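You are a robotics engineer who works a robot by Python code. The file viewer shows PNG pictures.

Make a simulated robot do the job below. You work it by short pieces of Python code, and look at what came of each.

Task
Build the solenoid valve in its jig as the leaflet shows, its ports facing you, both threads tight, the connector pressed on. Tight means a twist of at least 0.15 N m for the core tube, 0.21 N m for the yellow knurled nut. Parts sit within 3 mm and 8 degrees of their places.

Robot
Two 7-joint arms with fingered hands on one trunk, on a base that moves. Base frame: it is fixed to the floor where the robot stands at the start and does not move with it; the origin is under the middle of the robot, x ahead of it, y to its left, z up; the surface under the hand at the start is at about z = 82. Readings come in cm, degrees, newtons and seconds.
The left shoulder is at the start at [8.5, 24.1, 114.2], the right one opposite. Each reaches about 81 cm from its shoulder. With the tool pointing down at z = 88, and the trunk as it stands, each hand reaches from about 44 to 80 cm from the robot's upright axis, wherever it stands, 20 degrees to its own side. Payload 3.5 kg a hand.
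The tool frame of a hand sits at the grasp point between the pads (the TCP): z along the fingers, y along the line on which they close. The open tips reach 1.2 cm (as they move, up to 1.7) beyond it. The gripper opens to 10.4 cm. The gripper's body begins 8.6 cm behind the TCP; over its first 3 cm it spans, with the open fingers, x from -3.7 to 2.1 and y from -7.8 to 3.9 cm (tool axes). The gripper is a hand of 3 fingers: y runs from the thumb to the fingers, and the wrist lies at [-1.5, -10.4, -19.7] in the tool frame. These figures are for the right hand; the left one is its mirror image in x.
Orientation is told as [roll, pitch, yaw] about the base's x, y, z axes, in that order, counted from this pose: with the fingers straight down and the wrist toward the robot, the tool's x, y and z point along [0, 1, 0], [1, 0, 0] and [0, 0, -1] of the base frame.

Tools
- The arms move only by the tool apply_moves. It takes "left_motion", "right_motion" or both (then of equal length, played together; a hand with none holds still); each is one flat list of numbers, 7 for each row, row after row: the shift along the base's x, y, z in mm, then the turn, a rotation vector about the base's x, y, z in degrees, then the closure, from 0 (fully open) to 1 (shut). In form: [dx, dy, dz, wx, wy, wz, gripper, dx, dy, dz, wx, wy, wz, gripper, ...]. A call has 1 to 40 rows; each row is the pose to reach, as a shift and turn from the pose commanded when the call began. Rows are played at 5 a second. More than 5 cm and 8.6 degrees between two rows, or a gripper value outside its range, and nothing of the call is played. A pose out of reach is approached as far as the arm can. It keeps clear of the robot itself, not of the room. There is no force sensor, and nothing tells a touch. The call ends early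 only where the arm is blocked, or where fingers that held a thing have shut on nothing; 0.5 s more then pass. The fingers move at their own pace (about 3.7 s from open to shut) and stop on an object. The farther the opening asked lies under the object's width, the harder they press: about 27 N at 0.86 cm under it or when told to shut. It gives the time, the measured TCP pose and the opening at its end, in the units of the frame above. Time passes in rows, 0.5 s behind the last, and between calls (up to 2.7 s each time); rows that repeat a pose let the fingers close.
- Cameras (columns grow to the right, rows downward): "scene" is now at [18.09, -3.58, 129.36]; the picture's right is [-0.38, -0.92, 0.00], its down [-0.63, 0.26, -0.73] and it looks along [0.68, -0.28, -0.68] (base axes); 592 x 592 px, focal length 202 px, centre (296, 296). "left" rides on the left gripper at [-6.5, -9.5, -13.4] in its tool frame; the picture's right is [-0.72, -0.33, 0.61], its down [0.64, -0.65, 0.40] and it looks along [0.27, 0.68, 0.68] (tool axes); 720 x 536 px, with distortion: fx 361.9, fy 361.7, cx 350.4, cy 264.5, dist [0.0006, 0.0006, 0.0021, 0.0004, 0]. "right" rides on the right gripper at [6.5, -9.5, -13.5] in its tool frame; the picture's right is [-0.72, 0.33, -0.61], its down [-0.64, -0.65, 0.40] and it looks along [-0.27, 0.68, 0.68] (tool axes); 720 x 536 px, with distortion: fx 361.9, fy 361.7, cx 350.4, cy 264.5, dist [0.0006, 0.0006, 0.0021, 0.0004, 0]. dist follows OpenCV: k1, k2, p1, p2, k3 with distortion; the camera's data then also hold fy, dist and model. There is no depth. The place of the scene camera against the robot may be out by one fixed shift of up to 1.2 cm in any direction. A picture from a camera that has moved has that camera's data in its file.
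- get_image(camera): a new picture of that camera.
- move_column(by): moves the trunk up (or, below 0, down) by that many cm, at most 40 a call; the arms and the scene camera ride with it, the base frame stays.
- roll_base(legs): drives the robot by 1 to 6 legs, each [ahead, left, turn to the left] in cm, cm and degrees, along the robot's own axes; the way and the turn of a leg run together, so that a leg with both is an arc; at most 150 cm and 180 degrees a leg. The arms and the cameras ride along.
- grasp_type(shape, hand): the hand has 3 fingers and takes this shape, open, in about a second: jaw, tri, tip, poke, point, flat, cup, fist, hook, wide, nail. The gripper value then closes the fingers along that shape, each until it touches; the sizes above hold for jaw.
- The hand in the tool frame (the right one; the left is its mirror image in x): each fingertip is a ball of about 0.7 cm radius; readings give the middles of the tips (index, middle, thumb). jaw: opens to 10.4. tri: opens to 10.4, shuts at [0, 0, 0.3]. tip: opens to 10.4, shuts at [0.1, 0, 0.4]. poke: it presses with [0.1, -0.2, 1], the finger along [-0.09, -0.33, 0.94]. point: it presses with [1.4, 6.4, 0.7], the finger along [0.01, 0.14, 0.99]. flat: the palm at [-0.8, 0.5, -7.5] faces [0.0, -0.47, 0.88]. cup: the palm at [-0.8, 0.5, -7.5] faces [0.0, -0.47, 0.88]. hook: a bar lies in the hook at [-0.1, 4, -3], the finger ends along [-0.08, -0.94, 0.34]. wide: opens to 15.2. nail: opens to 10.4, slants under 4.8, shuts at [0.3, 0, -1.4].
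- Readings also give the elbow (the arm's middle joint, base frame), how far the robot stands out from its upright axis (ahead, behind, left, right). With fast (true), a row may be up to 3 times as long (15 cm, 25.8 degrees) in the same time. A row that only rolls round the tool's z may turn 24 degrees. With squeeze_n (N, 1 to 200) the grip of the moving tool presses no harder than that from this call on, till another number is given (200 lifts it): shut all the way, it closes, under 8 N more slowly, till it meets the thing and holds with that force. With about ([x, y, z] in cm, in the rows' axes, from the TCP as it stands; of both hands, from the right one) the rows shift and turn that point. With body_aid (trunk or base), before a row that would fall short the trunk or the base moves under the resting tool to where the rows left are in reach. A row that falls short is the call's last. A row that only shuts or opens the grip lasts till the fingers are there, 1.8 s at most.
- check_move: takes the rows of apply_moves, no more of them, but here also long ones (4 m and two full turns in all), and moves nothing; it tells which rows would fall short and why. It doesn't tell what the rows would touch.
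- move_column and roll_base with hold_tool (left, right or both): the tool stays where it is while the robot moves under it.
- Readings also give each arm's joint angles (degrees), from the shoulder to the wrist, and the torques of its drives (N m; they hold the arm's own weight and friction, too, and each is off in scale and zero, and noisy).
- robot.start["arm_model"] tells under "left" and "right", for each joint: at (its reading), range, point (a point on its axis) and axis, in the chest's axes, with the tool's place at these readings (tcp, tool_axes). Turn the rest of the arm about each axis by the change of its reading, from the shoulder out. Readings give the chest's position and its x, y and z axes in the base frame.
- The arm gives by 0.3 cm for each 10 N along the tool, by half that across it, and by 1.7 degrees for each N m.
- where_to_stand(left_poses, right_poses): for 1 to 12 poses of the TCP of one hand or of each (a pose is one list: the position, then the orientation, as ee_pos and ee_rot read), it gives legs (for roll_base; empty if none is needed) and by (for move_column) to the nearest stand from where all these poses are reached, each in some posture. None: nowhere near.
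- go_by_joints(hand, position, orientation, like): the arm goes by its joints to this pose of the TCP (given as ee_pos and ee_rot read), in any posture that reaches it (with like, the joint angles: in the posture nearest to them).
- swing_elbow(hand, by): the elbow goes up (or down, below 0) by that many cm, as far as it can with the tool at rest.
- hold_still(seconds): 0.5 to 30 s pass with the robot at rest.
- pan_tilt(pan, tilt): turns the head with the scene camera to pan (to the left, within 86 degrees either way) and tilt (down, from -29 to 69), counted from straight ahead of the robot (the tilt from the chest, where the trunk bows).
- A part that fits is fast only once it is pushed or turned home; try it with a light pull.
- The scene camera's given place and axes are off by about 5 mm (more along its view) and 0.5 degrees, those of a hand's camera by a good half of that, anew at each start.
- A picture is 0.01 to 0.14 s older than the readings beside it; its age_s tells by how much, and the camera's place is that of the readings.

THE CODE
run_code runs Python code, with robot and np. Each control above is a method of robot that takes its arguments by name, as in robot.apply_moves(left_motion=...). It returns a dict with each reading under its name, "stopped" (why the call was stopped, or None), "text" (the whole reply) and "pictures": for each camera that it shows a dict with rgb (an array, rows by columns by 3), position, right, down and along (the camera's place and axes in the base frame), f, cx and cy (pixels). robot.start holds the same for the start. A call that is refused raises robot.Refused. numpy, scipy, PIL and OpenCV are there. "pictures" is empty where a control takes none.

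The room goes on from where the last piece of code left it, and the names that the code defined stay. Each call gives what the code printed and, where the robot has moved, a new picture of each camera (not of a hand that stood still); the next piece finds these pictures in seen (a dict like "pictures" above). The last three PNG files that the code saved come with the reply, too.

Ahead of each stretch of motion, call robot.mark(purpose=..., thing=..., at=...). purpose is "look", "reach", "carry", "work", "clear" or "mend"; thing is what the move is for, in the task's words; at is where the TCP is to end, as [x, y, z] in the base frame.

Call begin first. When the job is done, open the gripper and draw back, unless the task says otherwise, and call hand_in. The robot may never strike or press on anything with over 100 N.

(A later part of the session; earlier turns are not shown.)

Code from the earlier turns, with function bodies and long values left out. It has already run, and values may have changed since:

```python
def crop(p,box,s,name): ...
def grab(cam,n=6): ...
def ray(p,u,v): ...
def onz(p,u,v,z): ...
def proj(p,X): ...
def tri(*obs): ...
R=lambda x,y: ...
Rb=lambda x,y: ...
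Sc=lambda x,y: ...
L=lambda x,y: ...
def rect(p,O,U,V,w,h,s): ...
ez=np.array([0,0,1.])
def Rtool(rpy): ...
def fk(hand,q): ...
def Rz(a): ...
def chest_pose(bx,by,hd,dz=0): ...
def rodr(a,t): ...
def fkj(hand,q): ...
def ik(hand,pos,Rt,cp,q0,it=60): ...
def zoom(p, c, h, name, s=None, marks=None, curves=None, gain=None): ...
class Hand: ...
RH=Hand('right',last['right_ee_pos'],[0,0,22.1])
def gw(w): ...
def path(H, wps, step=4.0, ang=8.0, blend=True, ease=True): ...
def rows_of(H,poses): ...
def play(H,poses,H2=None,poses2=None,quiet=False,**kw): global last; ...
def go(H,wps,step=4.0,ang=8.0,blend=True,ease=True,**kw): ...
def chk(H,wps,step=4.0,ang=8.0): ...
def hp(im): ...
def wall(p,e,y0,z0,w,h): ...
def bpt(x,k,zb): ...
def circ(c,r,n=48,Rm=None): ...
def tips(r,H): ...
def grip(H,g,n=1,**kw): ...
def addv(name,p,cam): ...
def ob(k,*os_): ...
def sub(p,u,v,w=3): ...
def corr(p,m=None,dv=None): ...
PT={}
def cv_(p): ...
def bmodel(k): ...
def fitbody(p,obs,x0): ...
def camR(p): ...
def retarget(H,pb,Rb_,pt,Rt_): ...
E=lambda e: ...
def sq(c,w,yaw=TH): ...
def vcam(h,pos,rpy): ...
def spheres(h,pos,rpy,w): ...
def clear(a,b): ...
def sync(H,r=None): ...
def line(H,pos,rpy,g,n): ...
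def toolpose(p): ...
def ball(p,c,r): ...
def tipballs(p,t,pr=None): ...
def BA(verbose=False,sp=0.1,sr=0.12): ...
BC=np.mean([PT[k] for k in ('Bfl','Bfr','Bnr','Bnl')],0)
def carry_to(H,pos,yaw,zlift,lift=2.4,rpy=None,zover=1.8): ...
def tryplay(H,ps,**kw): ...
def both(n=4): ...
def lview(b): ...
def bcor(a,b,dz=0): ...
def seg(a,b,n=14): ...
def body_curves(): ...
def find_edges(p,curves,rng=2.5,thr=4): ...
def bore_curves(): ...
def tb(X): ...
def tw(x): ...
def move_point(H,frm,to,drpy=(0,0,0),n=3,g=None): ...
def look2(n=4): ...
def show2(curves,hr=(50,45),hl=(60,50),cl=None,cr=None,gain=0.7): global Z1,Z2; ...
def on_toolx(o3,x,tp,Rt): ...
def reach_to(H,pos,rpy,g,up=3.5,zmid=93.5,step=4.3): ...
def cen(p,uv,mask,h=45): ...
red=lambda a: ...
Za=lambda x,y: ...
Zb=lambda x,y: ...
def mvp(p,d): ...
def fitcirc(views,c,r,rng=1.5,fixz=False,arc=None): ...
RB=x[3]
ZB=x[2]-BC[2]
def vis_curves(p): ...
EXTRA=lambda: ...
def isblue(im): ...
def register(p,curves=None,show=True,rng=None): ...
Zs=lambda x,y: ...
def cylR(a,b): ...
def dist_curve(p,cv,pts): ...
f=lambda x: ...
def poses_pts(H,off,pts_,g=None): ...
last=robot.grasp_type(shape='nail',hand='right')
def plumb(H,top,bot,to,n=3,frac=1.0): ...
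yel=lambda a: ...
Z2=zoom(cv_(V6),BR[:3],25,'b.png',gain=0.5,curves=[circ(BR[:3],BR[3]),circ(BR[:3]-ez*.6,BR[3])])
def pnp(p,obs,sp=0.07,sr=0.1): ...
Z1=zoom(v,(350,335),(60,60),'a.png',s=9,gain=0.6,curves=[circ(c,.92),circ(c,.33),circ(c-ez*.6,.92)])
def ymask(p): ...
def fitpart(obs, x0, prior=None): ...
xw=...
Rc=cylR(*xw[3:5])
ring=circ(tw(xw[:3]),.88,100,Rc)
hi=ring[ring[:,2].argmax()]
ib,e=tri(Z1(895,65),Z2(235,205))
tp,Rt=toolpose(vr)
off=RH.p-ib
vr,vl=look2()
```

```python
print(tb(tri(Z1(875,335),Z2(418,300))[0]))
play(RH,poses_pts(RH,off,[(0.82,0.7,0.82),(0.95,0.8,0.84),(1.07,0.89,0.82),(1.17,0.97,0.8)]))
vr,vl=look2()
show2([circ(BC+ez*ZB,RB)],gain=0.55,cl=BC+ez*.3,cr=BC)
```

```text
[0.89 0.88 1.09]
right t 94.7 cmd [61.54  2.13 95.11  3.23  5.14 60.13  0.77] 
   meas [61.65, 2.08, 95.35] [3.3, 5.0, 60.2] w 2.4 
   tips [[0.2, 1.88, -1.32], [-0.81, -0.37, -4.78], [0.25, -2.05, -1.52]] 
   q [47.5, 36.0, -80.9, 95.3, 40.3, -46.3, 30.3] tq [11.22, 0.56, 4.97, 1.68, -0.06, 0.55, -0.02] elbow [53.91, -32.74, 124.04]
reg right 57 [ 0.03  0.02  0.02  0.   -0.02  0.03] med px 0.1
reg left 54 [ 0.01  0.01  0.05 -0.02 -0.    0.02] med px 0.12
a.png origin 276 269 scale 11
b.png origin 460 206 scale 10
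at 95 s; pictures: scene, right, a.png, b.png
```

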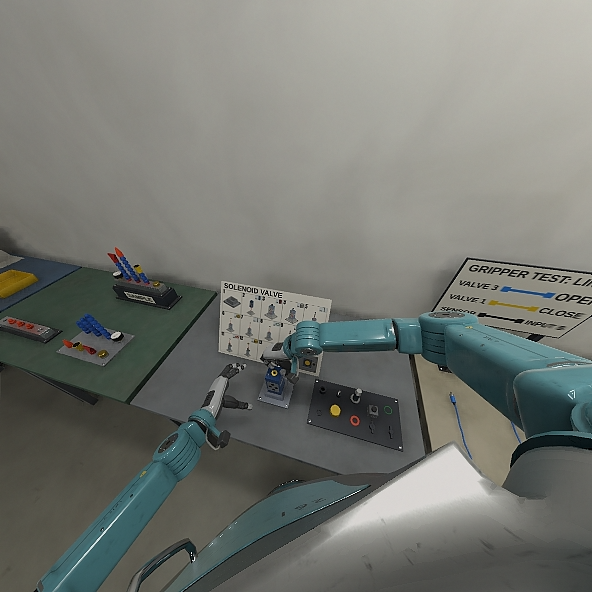

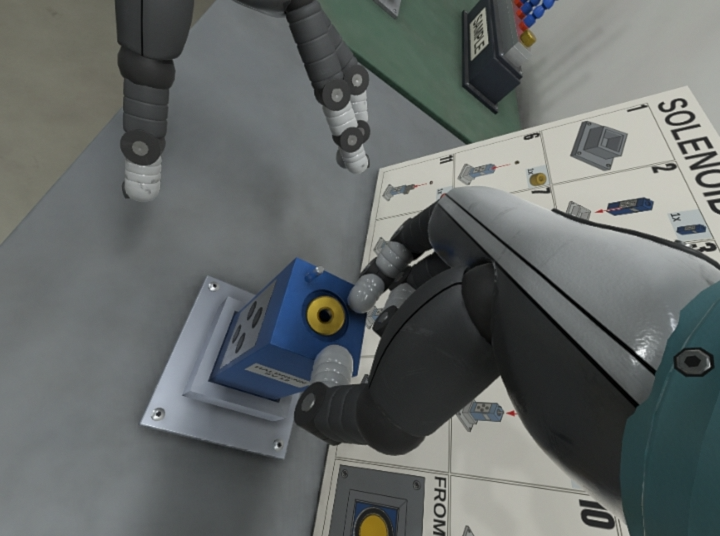

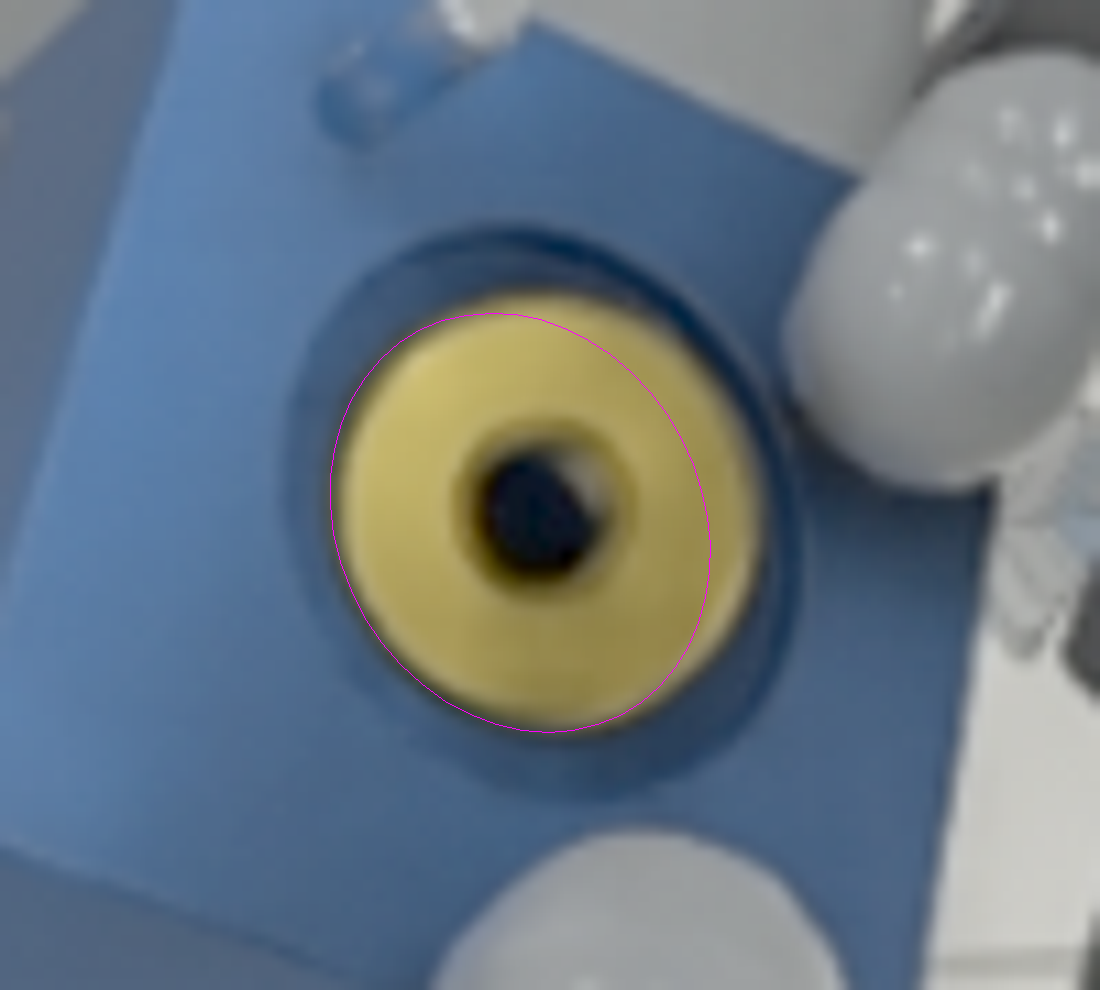

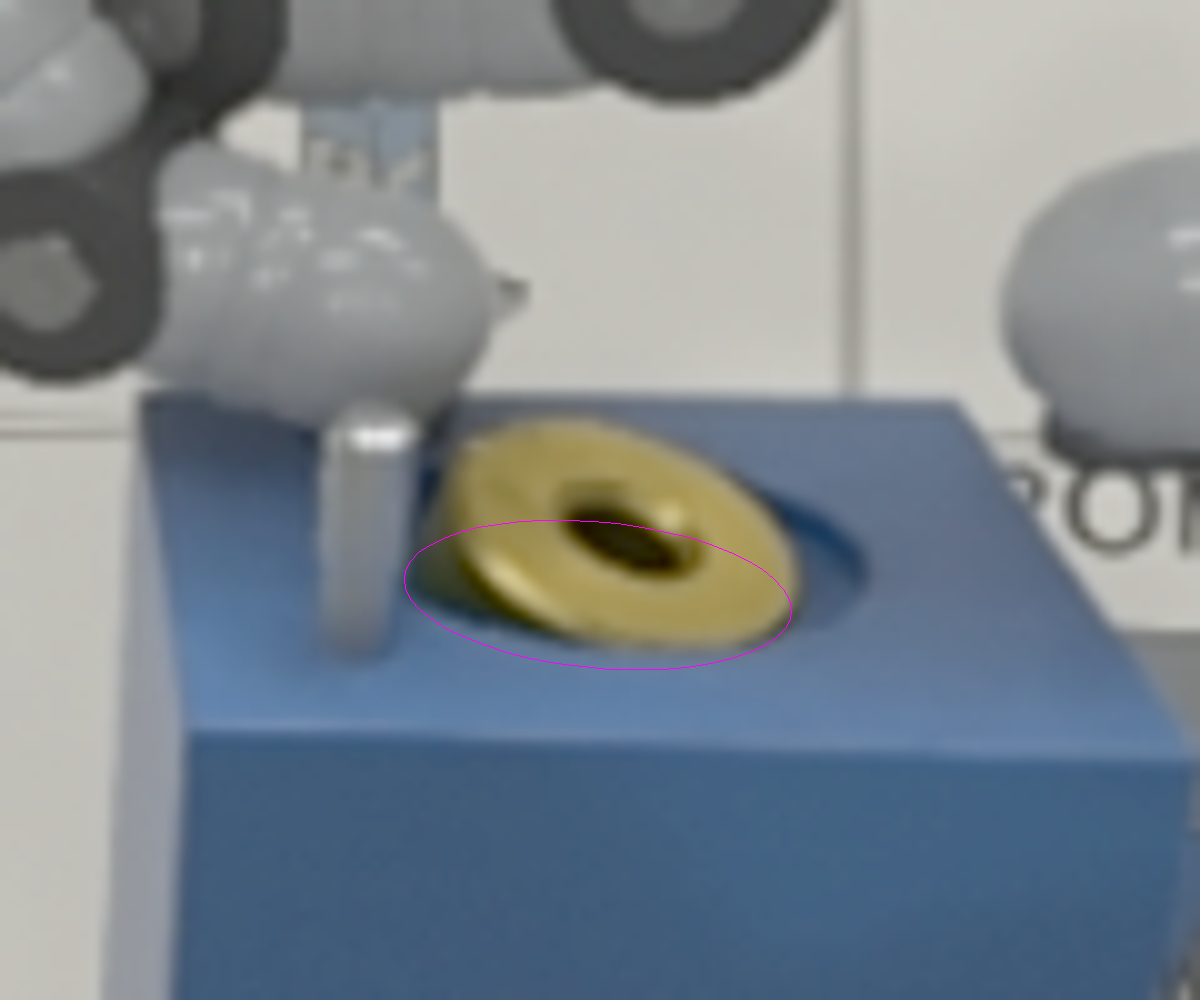

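```python
ib,e=tri(Z1(935,340),Z2(365,305)); print(tb(ib),e)
off=RH.p-ib
play(RH,poses_pts(RH,off,[(1.2,1.0,1.5),(0.55,0.36,1.55),(0.48,0.3,1.35),(0.5,0.32,1.2),(0.58,0.38,1.08),(0.68,0.46,1.0),(0.78,0.53,0.95)]))
vr,vl=look2()
show2([circ(BC+ez*ZB,RB)],gain=0.55,cl=BC+ez*.3,cr=BC)
```

```text
[1.29 1.09 0.91] [0.04, 0.04]
right t 96.5 cmd [60.91  1.72 95.14  3.23  5.14 60.13  0.77] 
   meas [60.92, 1.78, 95.19] [3.3, 5.0, 60.2] w 2.37 
   tips [[0.22, 2.0, -1.29], [-0.81, -0.37, -4.78], [0.25, -2.05, -1.52]] 
   q [46.6, 36.7, -80.6, 96.8, 39.0, -46.8, 31.3] tq [10.91, 0.98, 4.78, 1.71, -0.2, 0.47, -0.01] elbow [53.66, -33.61, 123.6]
reg right 79 [-0.06  0.01 -0.01 -0.01  0.02  0.05] med px 0.11
reg left 71 [ 0.01  0.01  0.04 -0.02  0.    0.02] med px 0.17
a.png origin 287 265 scale 11
b.png origin 460 206 scale 10
at 97 s; pictures: scene, right, a.png, b.png
```

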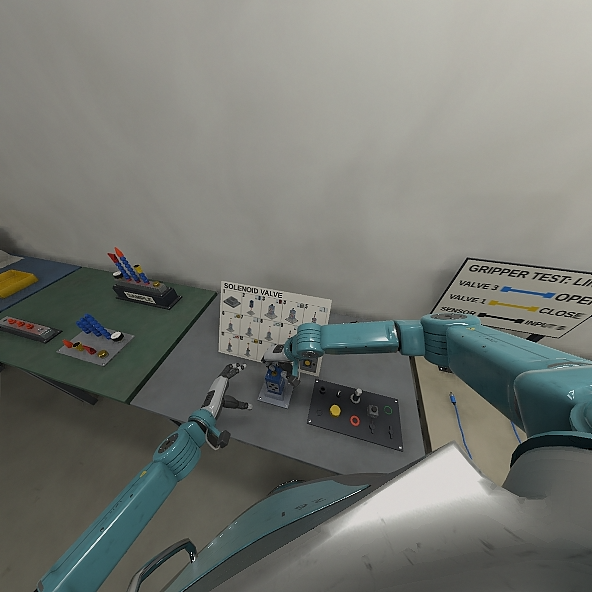

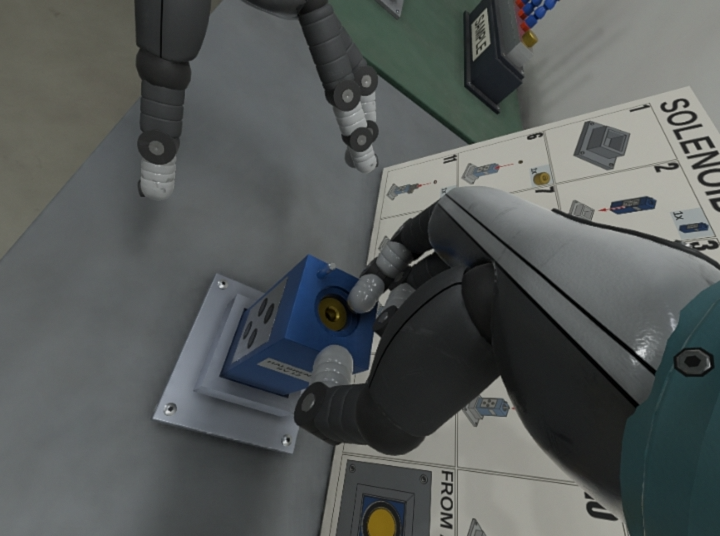

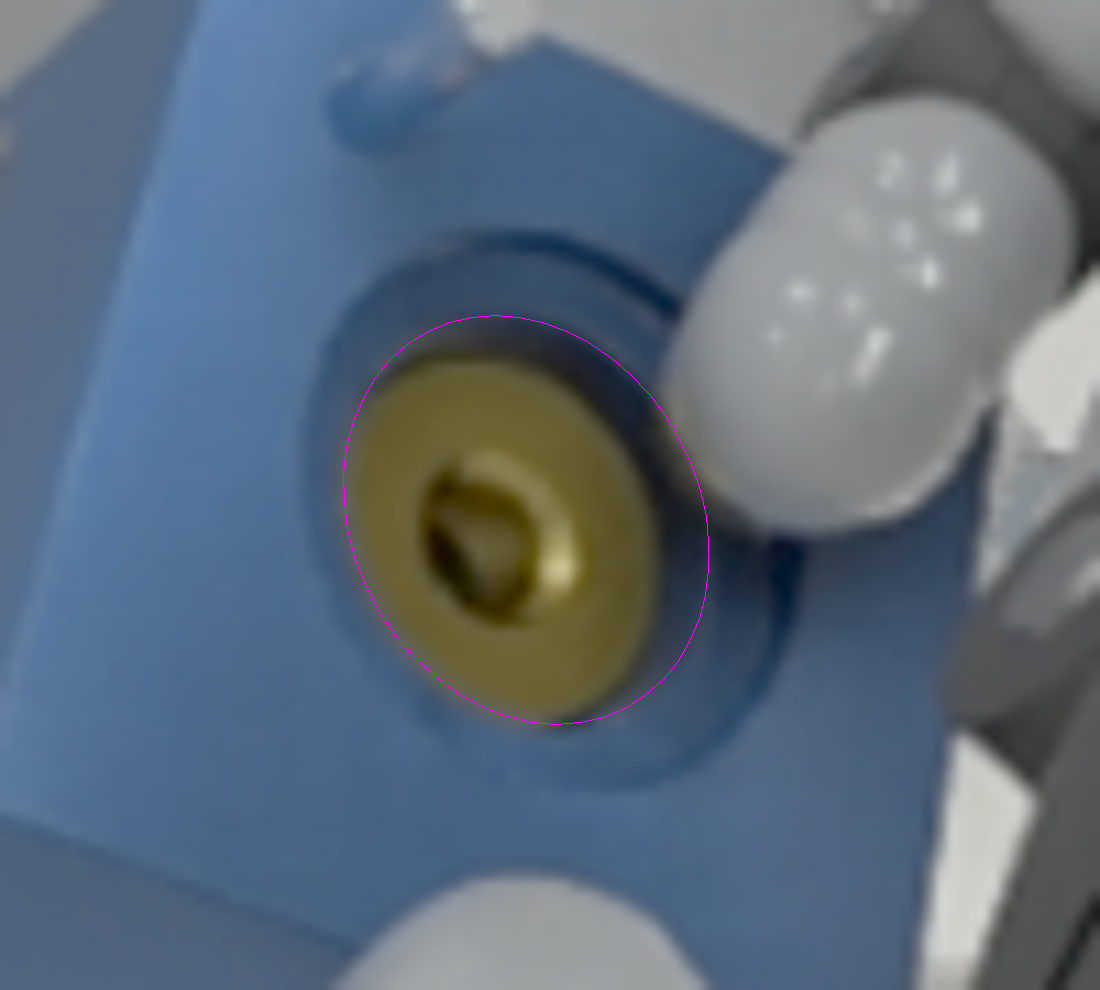

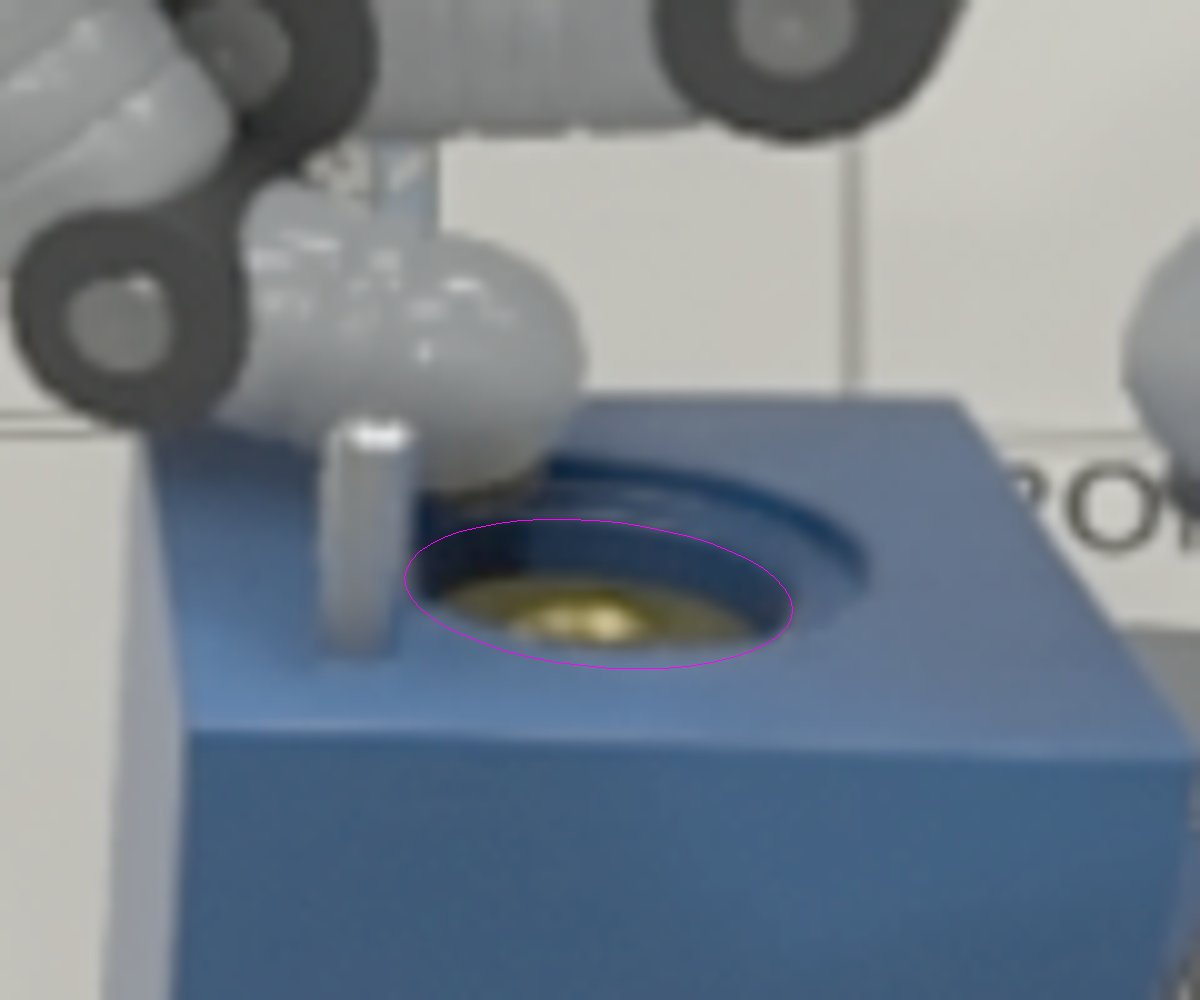

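```python
xw=fitpart([(vr,Z1,.91,0,[(400,372),(470,352),(560,380),(625,450),(660,540),(648,640),(600,702)]),(vr,Z1,.41,0,[(480,452),(545,480),(583,560),(550,620),(420,500),(440,600)]),
 (vl,Z2,.91,0,[(450,592),(520,577),(600,578),(690,597),(745,627)]),(vl,Z2,.41,0,[(520,615),(590,603),(655,622)])],[0,0,-.65,0,0],prior=0.1)
WS=xw.copy()
PN=PT['pin top']; rp=[0,-3,25]; tgt=PN+ez*0.2-Rtool(rp)@np.array([0.28,-0.1,0])
robot.mark(purpose='reach',thing='push pin',at=[float(tgt[0]),float(tgt[1]),84.1])
tryplay(RH,reach_to(RH,tgt,rp,0.83,up=3.0,zmid=93,step=3.8))
V23=grab('right',4); addv('V23',V23,'right'); v=cv_(V23); tp,Rt=toolpose(v); print(tp,Rt.T@(PN-tp))
Z1=zoom(v,(325,340),(70,60),'a.png',s=8,gain=0.6,curves=[circ(PN,.29),circ(np.r_[PN[:2],83.75],.72)])
```

```text
part [-0.   -0.04 -0.53  2.1  -2.92] rms 0.4
right t 99.0 cmd [ 59.18 -18.62  86.22   0.    -3.    25.     0.83] 
   meas [59.13, -18.38, 86.14] [0.1, -3.2, 25.1] w 1.69 
   tips [[0.31, 1.63, -1.33], [-0.89, -0.39, -4.69], [0.2, -1.7, -1.47]] 
   q [10.3, 55.1, -67.1, 101.7, -17.1, -41.0, 87.2] tq [4.41, 6.49, 3.07, 2.43, -0.44, 0.04, -0.02] elbow [43.0, -45.62, 122.36]
[ 59.15 -18.5   85.94] [ 0.16 -0.12 -0.09]
a.png origin 255 280 scale 8
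at 99 s; pictures: scene, right, a.png
```

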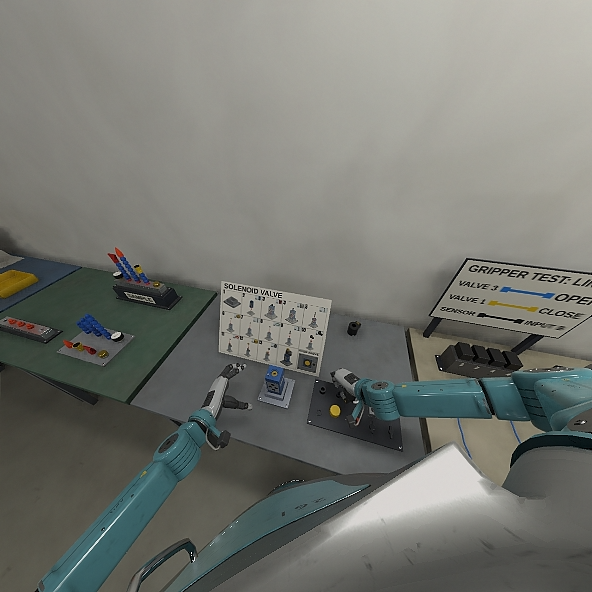

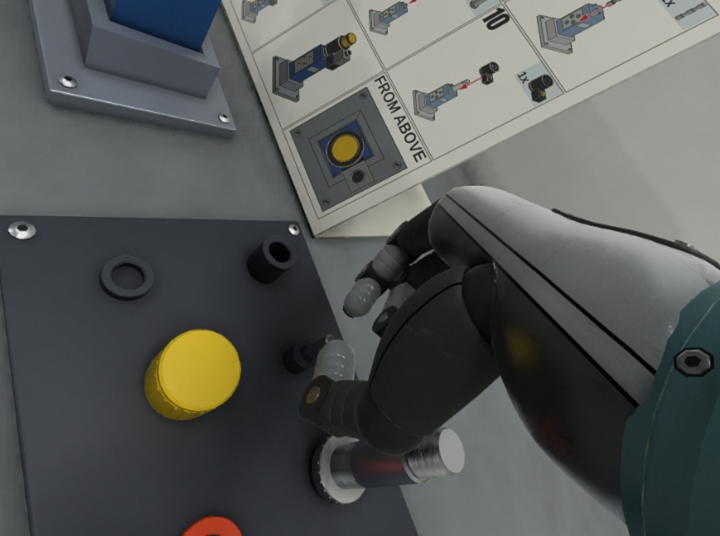

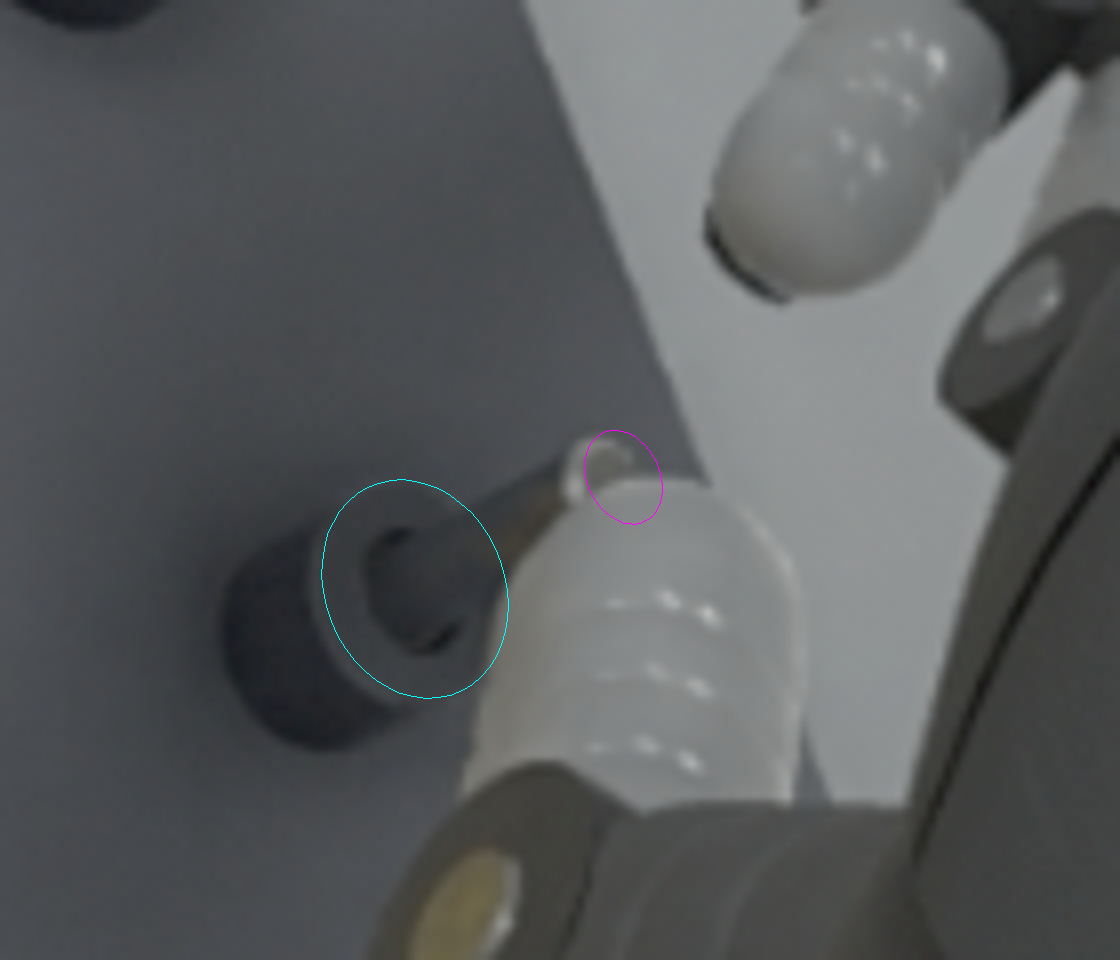

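```python
v=pnp(cv_(V23),[('pin top',Z1(602,482)[1:]),('screw near left',(22,230.3)),('screw far left',(293.5,229.3)),('jig nr screw',(68,81.5)),('jig fr screw',(223.7,117.3)),('tube top',(451.3,451))])
tp,Rt=toolpose(v); print(tp,Rt.T@(PN-tp))
want=np.array([0.29,-0.13,-2.0])
newp=PN-Rtool(rp)@want-0.5*(tp-RH.p)
play(RH,line(RH,newp,rp,None,3))
V24=grab('right',3); V24['cam']='right'; v=cv_(V24); tp,Rt=toolpose(v); c=tp+Rt@want
Z1=zoom(v,(345,335),(55,50),'a.png',s=10,gain=0.6,curves=[circ(c,.29),circ(c-ez*2.27,.72)])
```

```text
pnp [ 0.05  0.03  0.12 -0.05  0.05 -0.02] [ 0.9  0.7 -0.6 -0.8  0.3  0.4  0.1  0.  -0.3  0.7 -0.  -0.9]
[ 59.19 -18.49  86.05] [ 0.17 -0.16  0.03]
right t 100.0 cmd [ 59.3  -18.63  84.11   0.    -3.    25.     0.83] 
   meas [59.33, -18.57, 84.2] [0.1, -3.2, 25.1] w 1.69 
   tips [[0.31, 1.63, -1.33], [-0.89, -0.39, -4.69], [0.2, -1.7, -1.47]] 
   q [9.7, 52.6, -66.6, 96.9, -19.3, -38.4, 88.3] tq [4.45, 5.81, 3.12, 1.81, -0.44, 0.17, 0.05] elbow [42.46, -44.95, 121.43]
a.png origin 290 285 scale 10
at 100 s; pictures: scene, right, a.png
```

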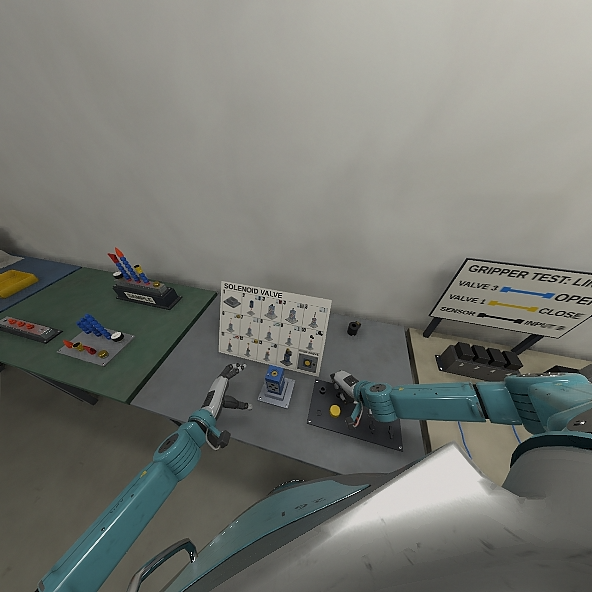

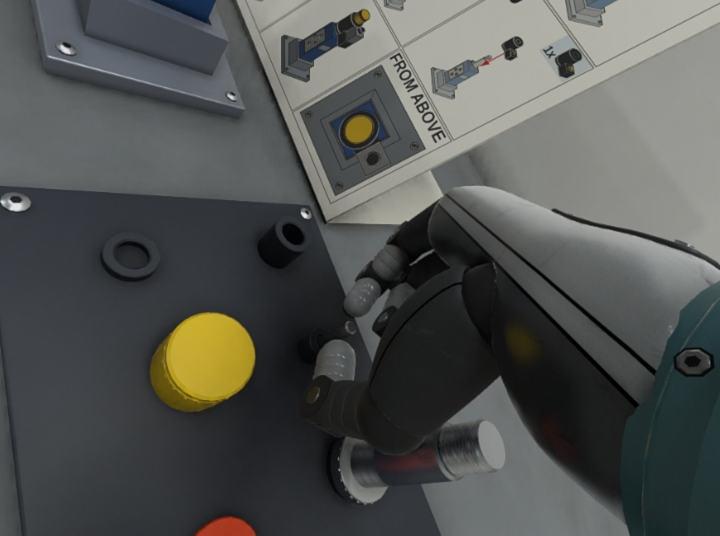

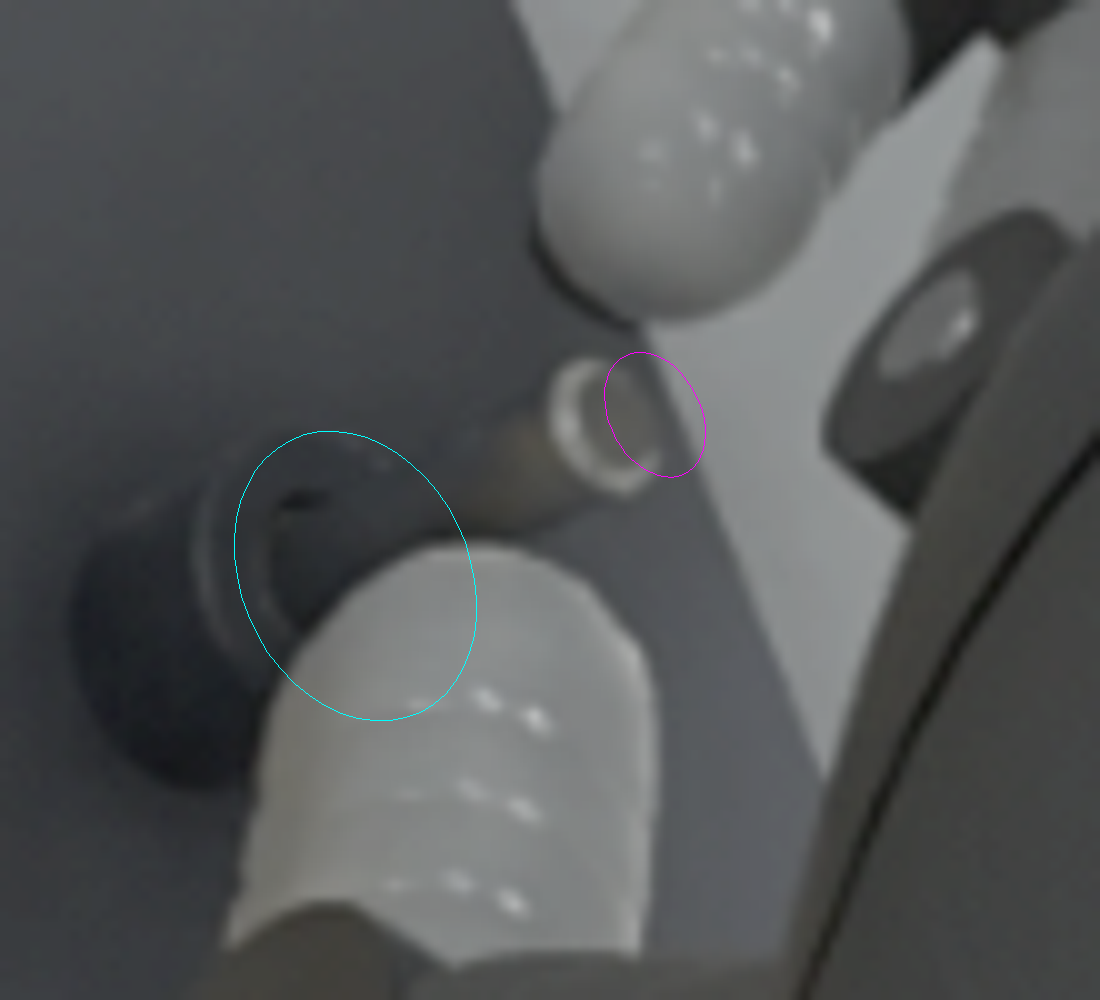

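```python
ps=line(RH,RH.p+RH.R@np.array([0.07,-0.03,0.2]),None,None,1); ps+=[np.r_[ps[-1][:6],1.0]]*3
play(RH,ps,squeeze_n=4)
V25=grab('right',3); V25['cam']='right'; v=cv_(V25); tp,Rt=toolpose(v); c=tp+Rt@want
Z1=zoom(v,(345,335),(55,50),'a.png',s=10,gain=0.6,curves=[circ(c,.29),circ(c-ez*2.27,.72)])
```

```text
right t 101.8 cmd [ 59.25 -18.58  83.91   0.    -3.    25.     1.  ] 
   meas [59.39, -18.58, 84.17] [0.0, -3.2, 25.1] w 0.1 
   tips [[0.51, 0.43, -1.37], [-0.87, -0.37, -5.3], [0.35, -1.18, -1.63]] 
   q [9.5, 52.2, -66.5, 96.4, -19.6, -38.3, 88.4] tq [4.53, 5.9, 2.73, 2.14, -0.36, 0.14, 0.01] elbow [42.1, -44.99, 121.62]
a.png origin 290 285 scale 10
at 102 s; pictures: scene, right, a.png
```

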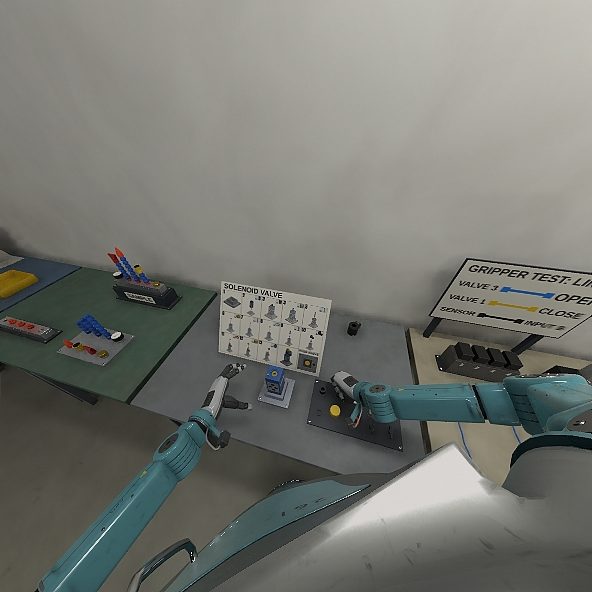

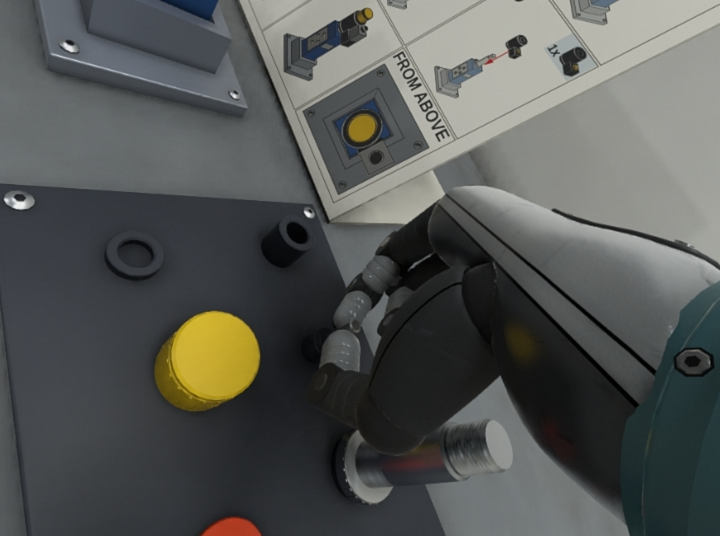

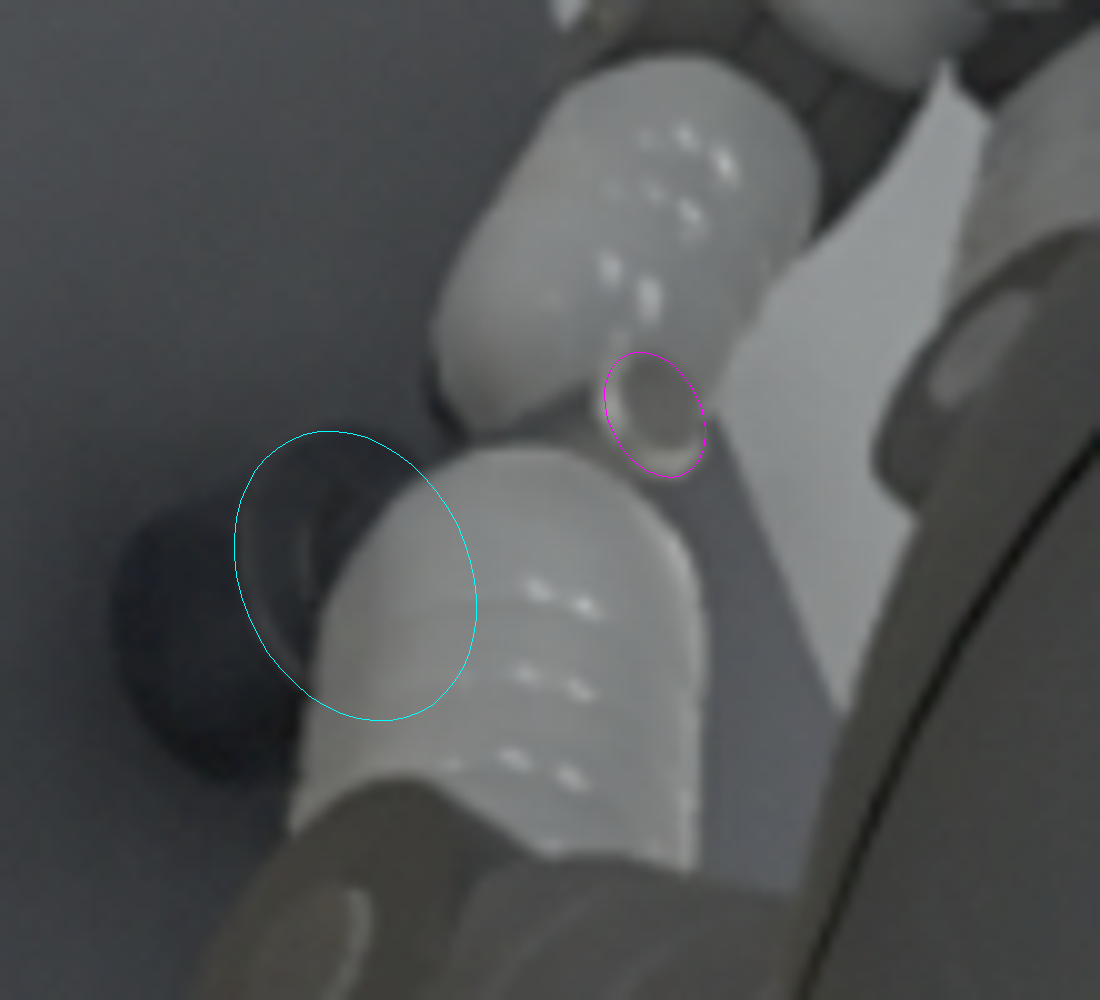

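```python
robot.mark(purpose='carry',thing='push pin',at=[61.25,3.25,95.3])
tgt=np.array([61.27,3.25,97.05])
a=line(RH,RH.p+ez*2.4,None,None,3); H2=Hand('right',a[-1][:3],rp,1.0); H2.yaw=25; rp=[0,-3,60]
tryplay(RH,a+path(H2,[((59.3,-17,93),(0,-3,32),None),((60,-7,99.3),(0,-3,50),None),(tgt+ez*2.2,rp,None),(tgt,rp,None)],step=3.4))
vr,vl=look2(); tp,Rt=toolpose(vr); c=tp+Rt@want; print(tb(c))
show2([circ(c,.29),circ(c-ez*3.25,.29),circ(tw(WS[:3]),.41)],cr=c-ez*2,cl=c-ez*2,hl=(55,55))
```

```text
right t 105.0 cmd [61.27  3.25 97.05  0.   -3.   60.    1.  ] 
   meas [61.31, 3.26, 97.26] [0.3, -3.0, 59.9] w 0.15 
   tips [[0.41, 0.46, -1.42], [-0.85, -0.23, -5.55], [0.41, -1.21, -1.5]] 
   q [44.8, 38.1, -79.8, 102.1, 26.6, -44.5, 38.9] tq [9.71, 1.74, 4.95, 2.39, -0.33, 0.63, 0.08] elbow [52.9, -34.43, 123.66]
reg right 73 [-0.13 -0.04 -0.11 -0.02  0.09  0.03] med px 0.11
reg left 67 [ 0.01 -0.    0.06 -0.02  0.01  0.01] med px 0.18
[ 0.01 -0.05  3.68]
a.png origin 279 295 scale 11
b.png origin 468 177 scale 10
at 105 s; pictures: scene, right, a.png, b.png
```

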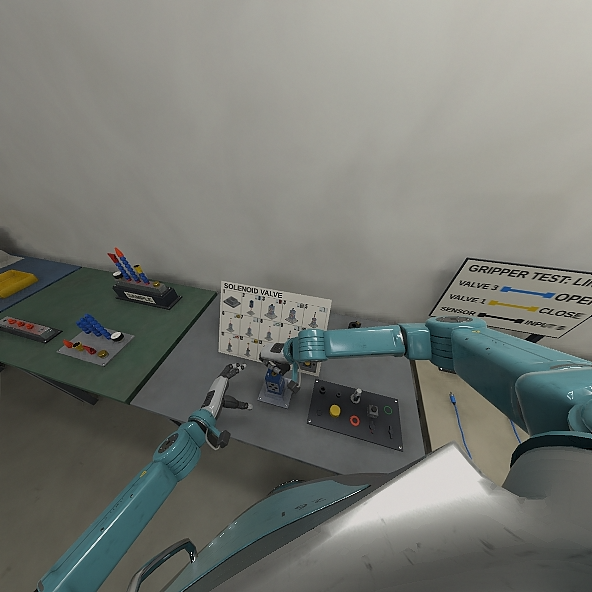

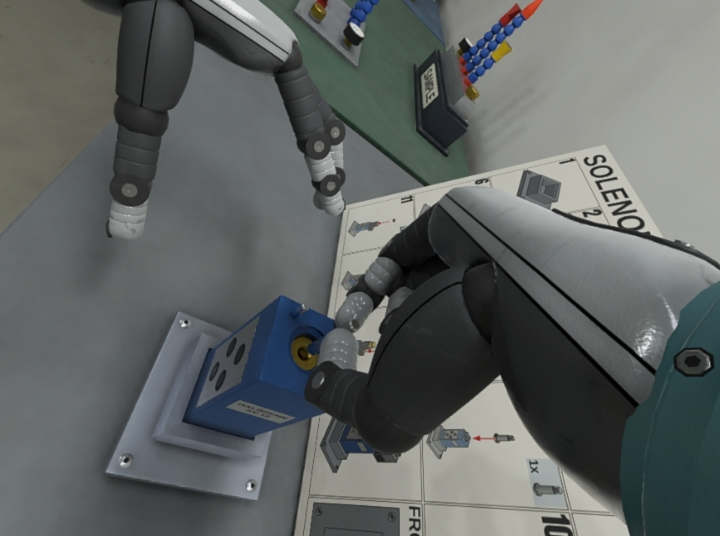

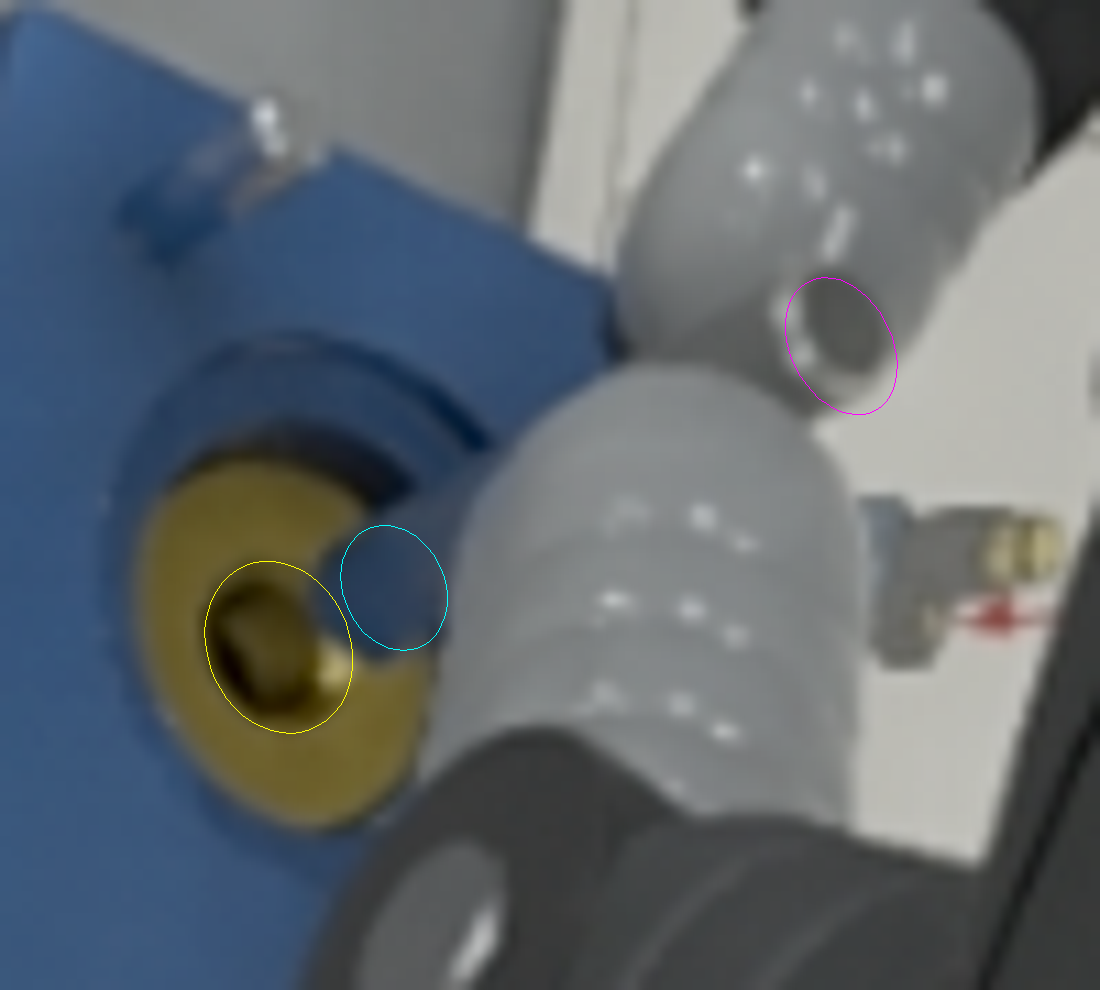

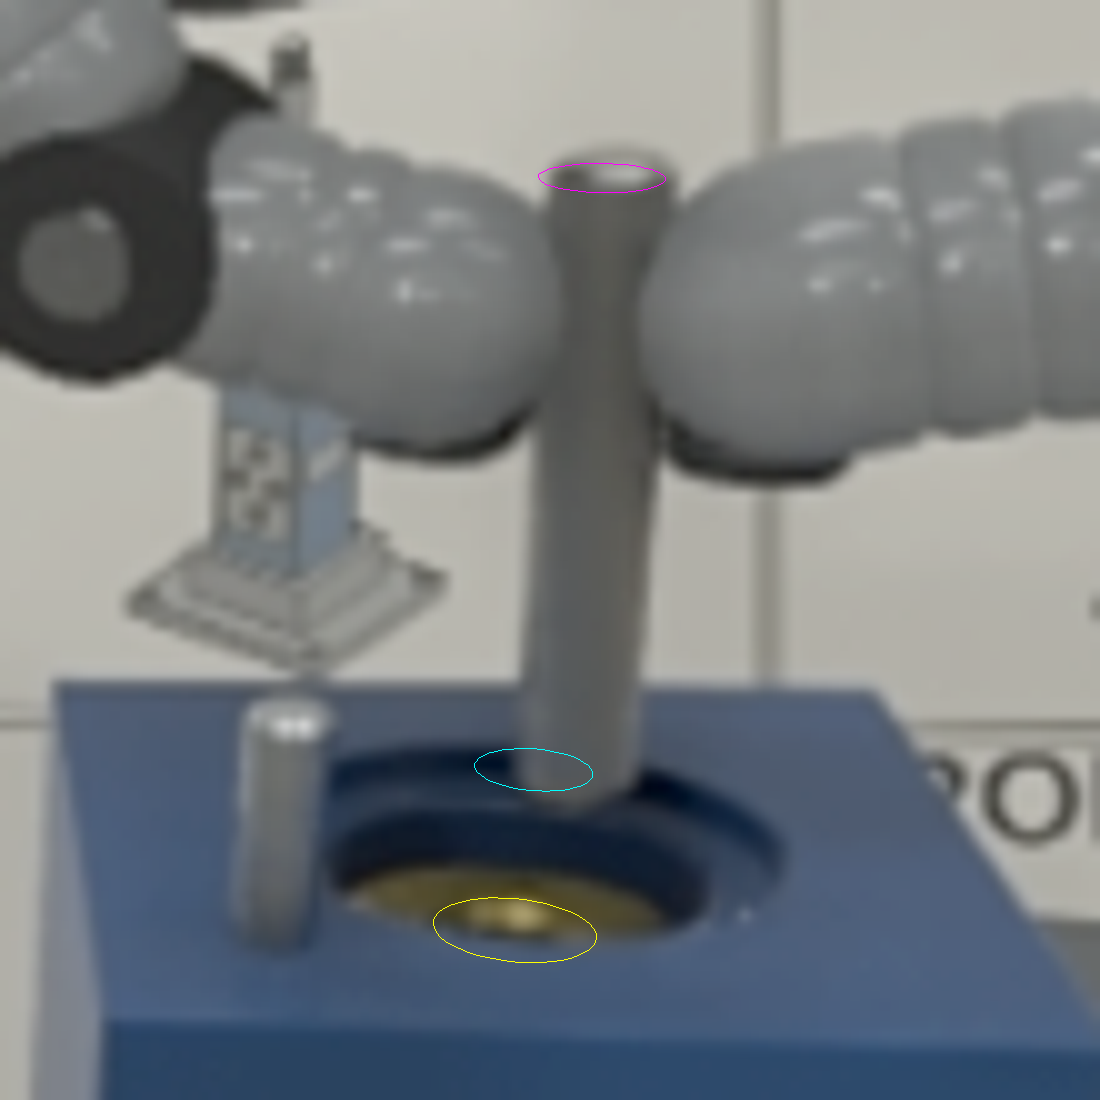

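```python
T_=tri(Z1(833,338),Z2(614,168)); B_=tri(Z1(367,600),Z2(578,788))
for k in (T_,B_): print(tb(k[0]),k[1])
L_=np.linalg.norm(T_[0]-B_[0])
play(RH,plumb(RH,T_[0],B_[0],tw([0,-0.02,-0.3])))
vr,vl=look2(); c=tw([0,-0.03,L_-0.3])
show2([circ(c,.29),circ(c-ez*L_,.29),circ(tw(WS[:3]),.41)],cr=c-ez*2,cl=c-ez*2,hl=(55,55))
```

```text
[-0.09 -0.08  3.75] [0.0, 0.0]
[-0.16 -0.21  0.43] [0.05, 0.05]
right t 106.0 cmd [61.43  3.36 96.34 -0.55 -5.5  60.04  1.  ] 
   meas [61.44, 3.18, 96.43] [-0.4, -5.5, 59.9] w 0.15 
   tips [[0.41, 0.46, -1.42], [-0.85, -0.23, -5.55], [0.41, -1.21, -1.5]] 
   q [42.2, 38.3, -78.9, 101.5, 21.8, -41.8, 40.3] tq [9.75, 1.62, 5.22, 2.35, -0.31, 0.64, 0.05] elbow [52.45, -34.3, 122.55]
reg right 66 [-0.06 -0.03 -0.08 -0.01  0.06 -0.01] med px 0.17
reg left 65 [ 0.    0.01  0.06 -0.01  0.02  0.01] med px 0.19
a.png origin 278 295 scale 11
b.png origin 467 188 scale 10
at 106 s; pictures: scene, right, a.png, b.png
```

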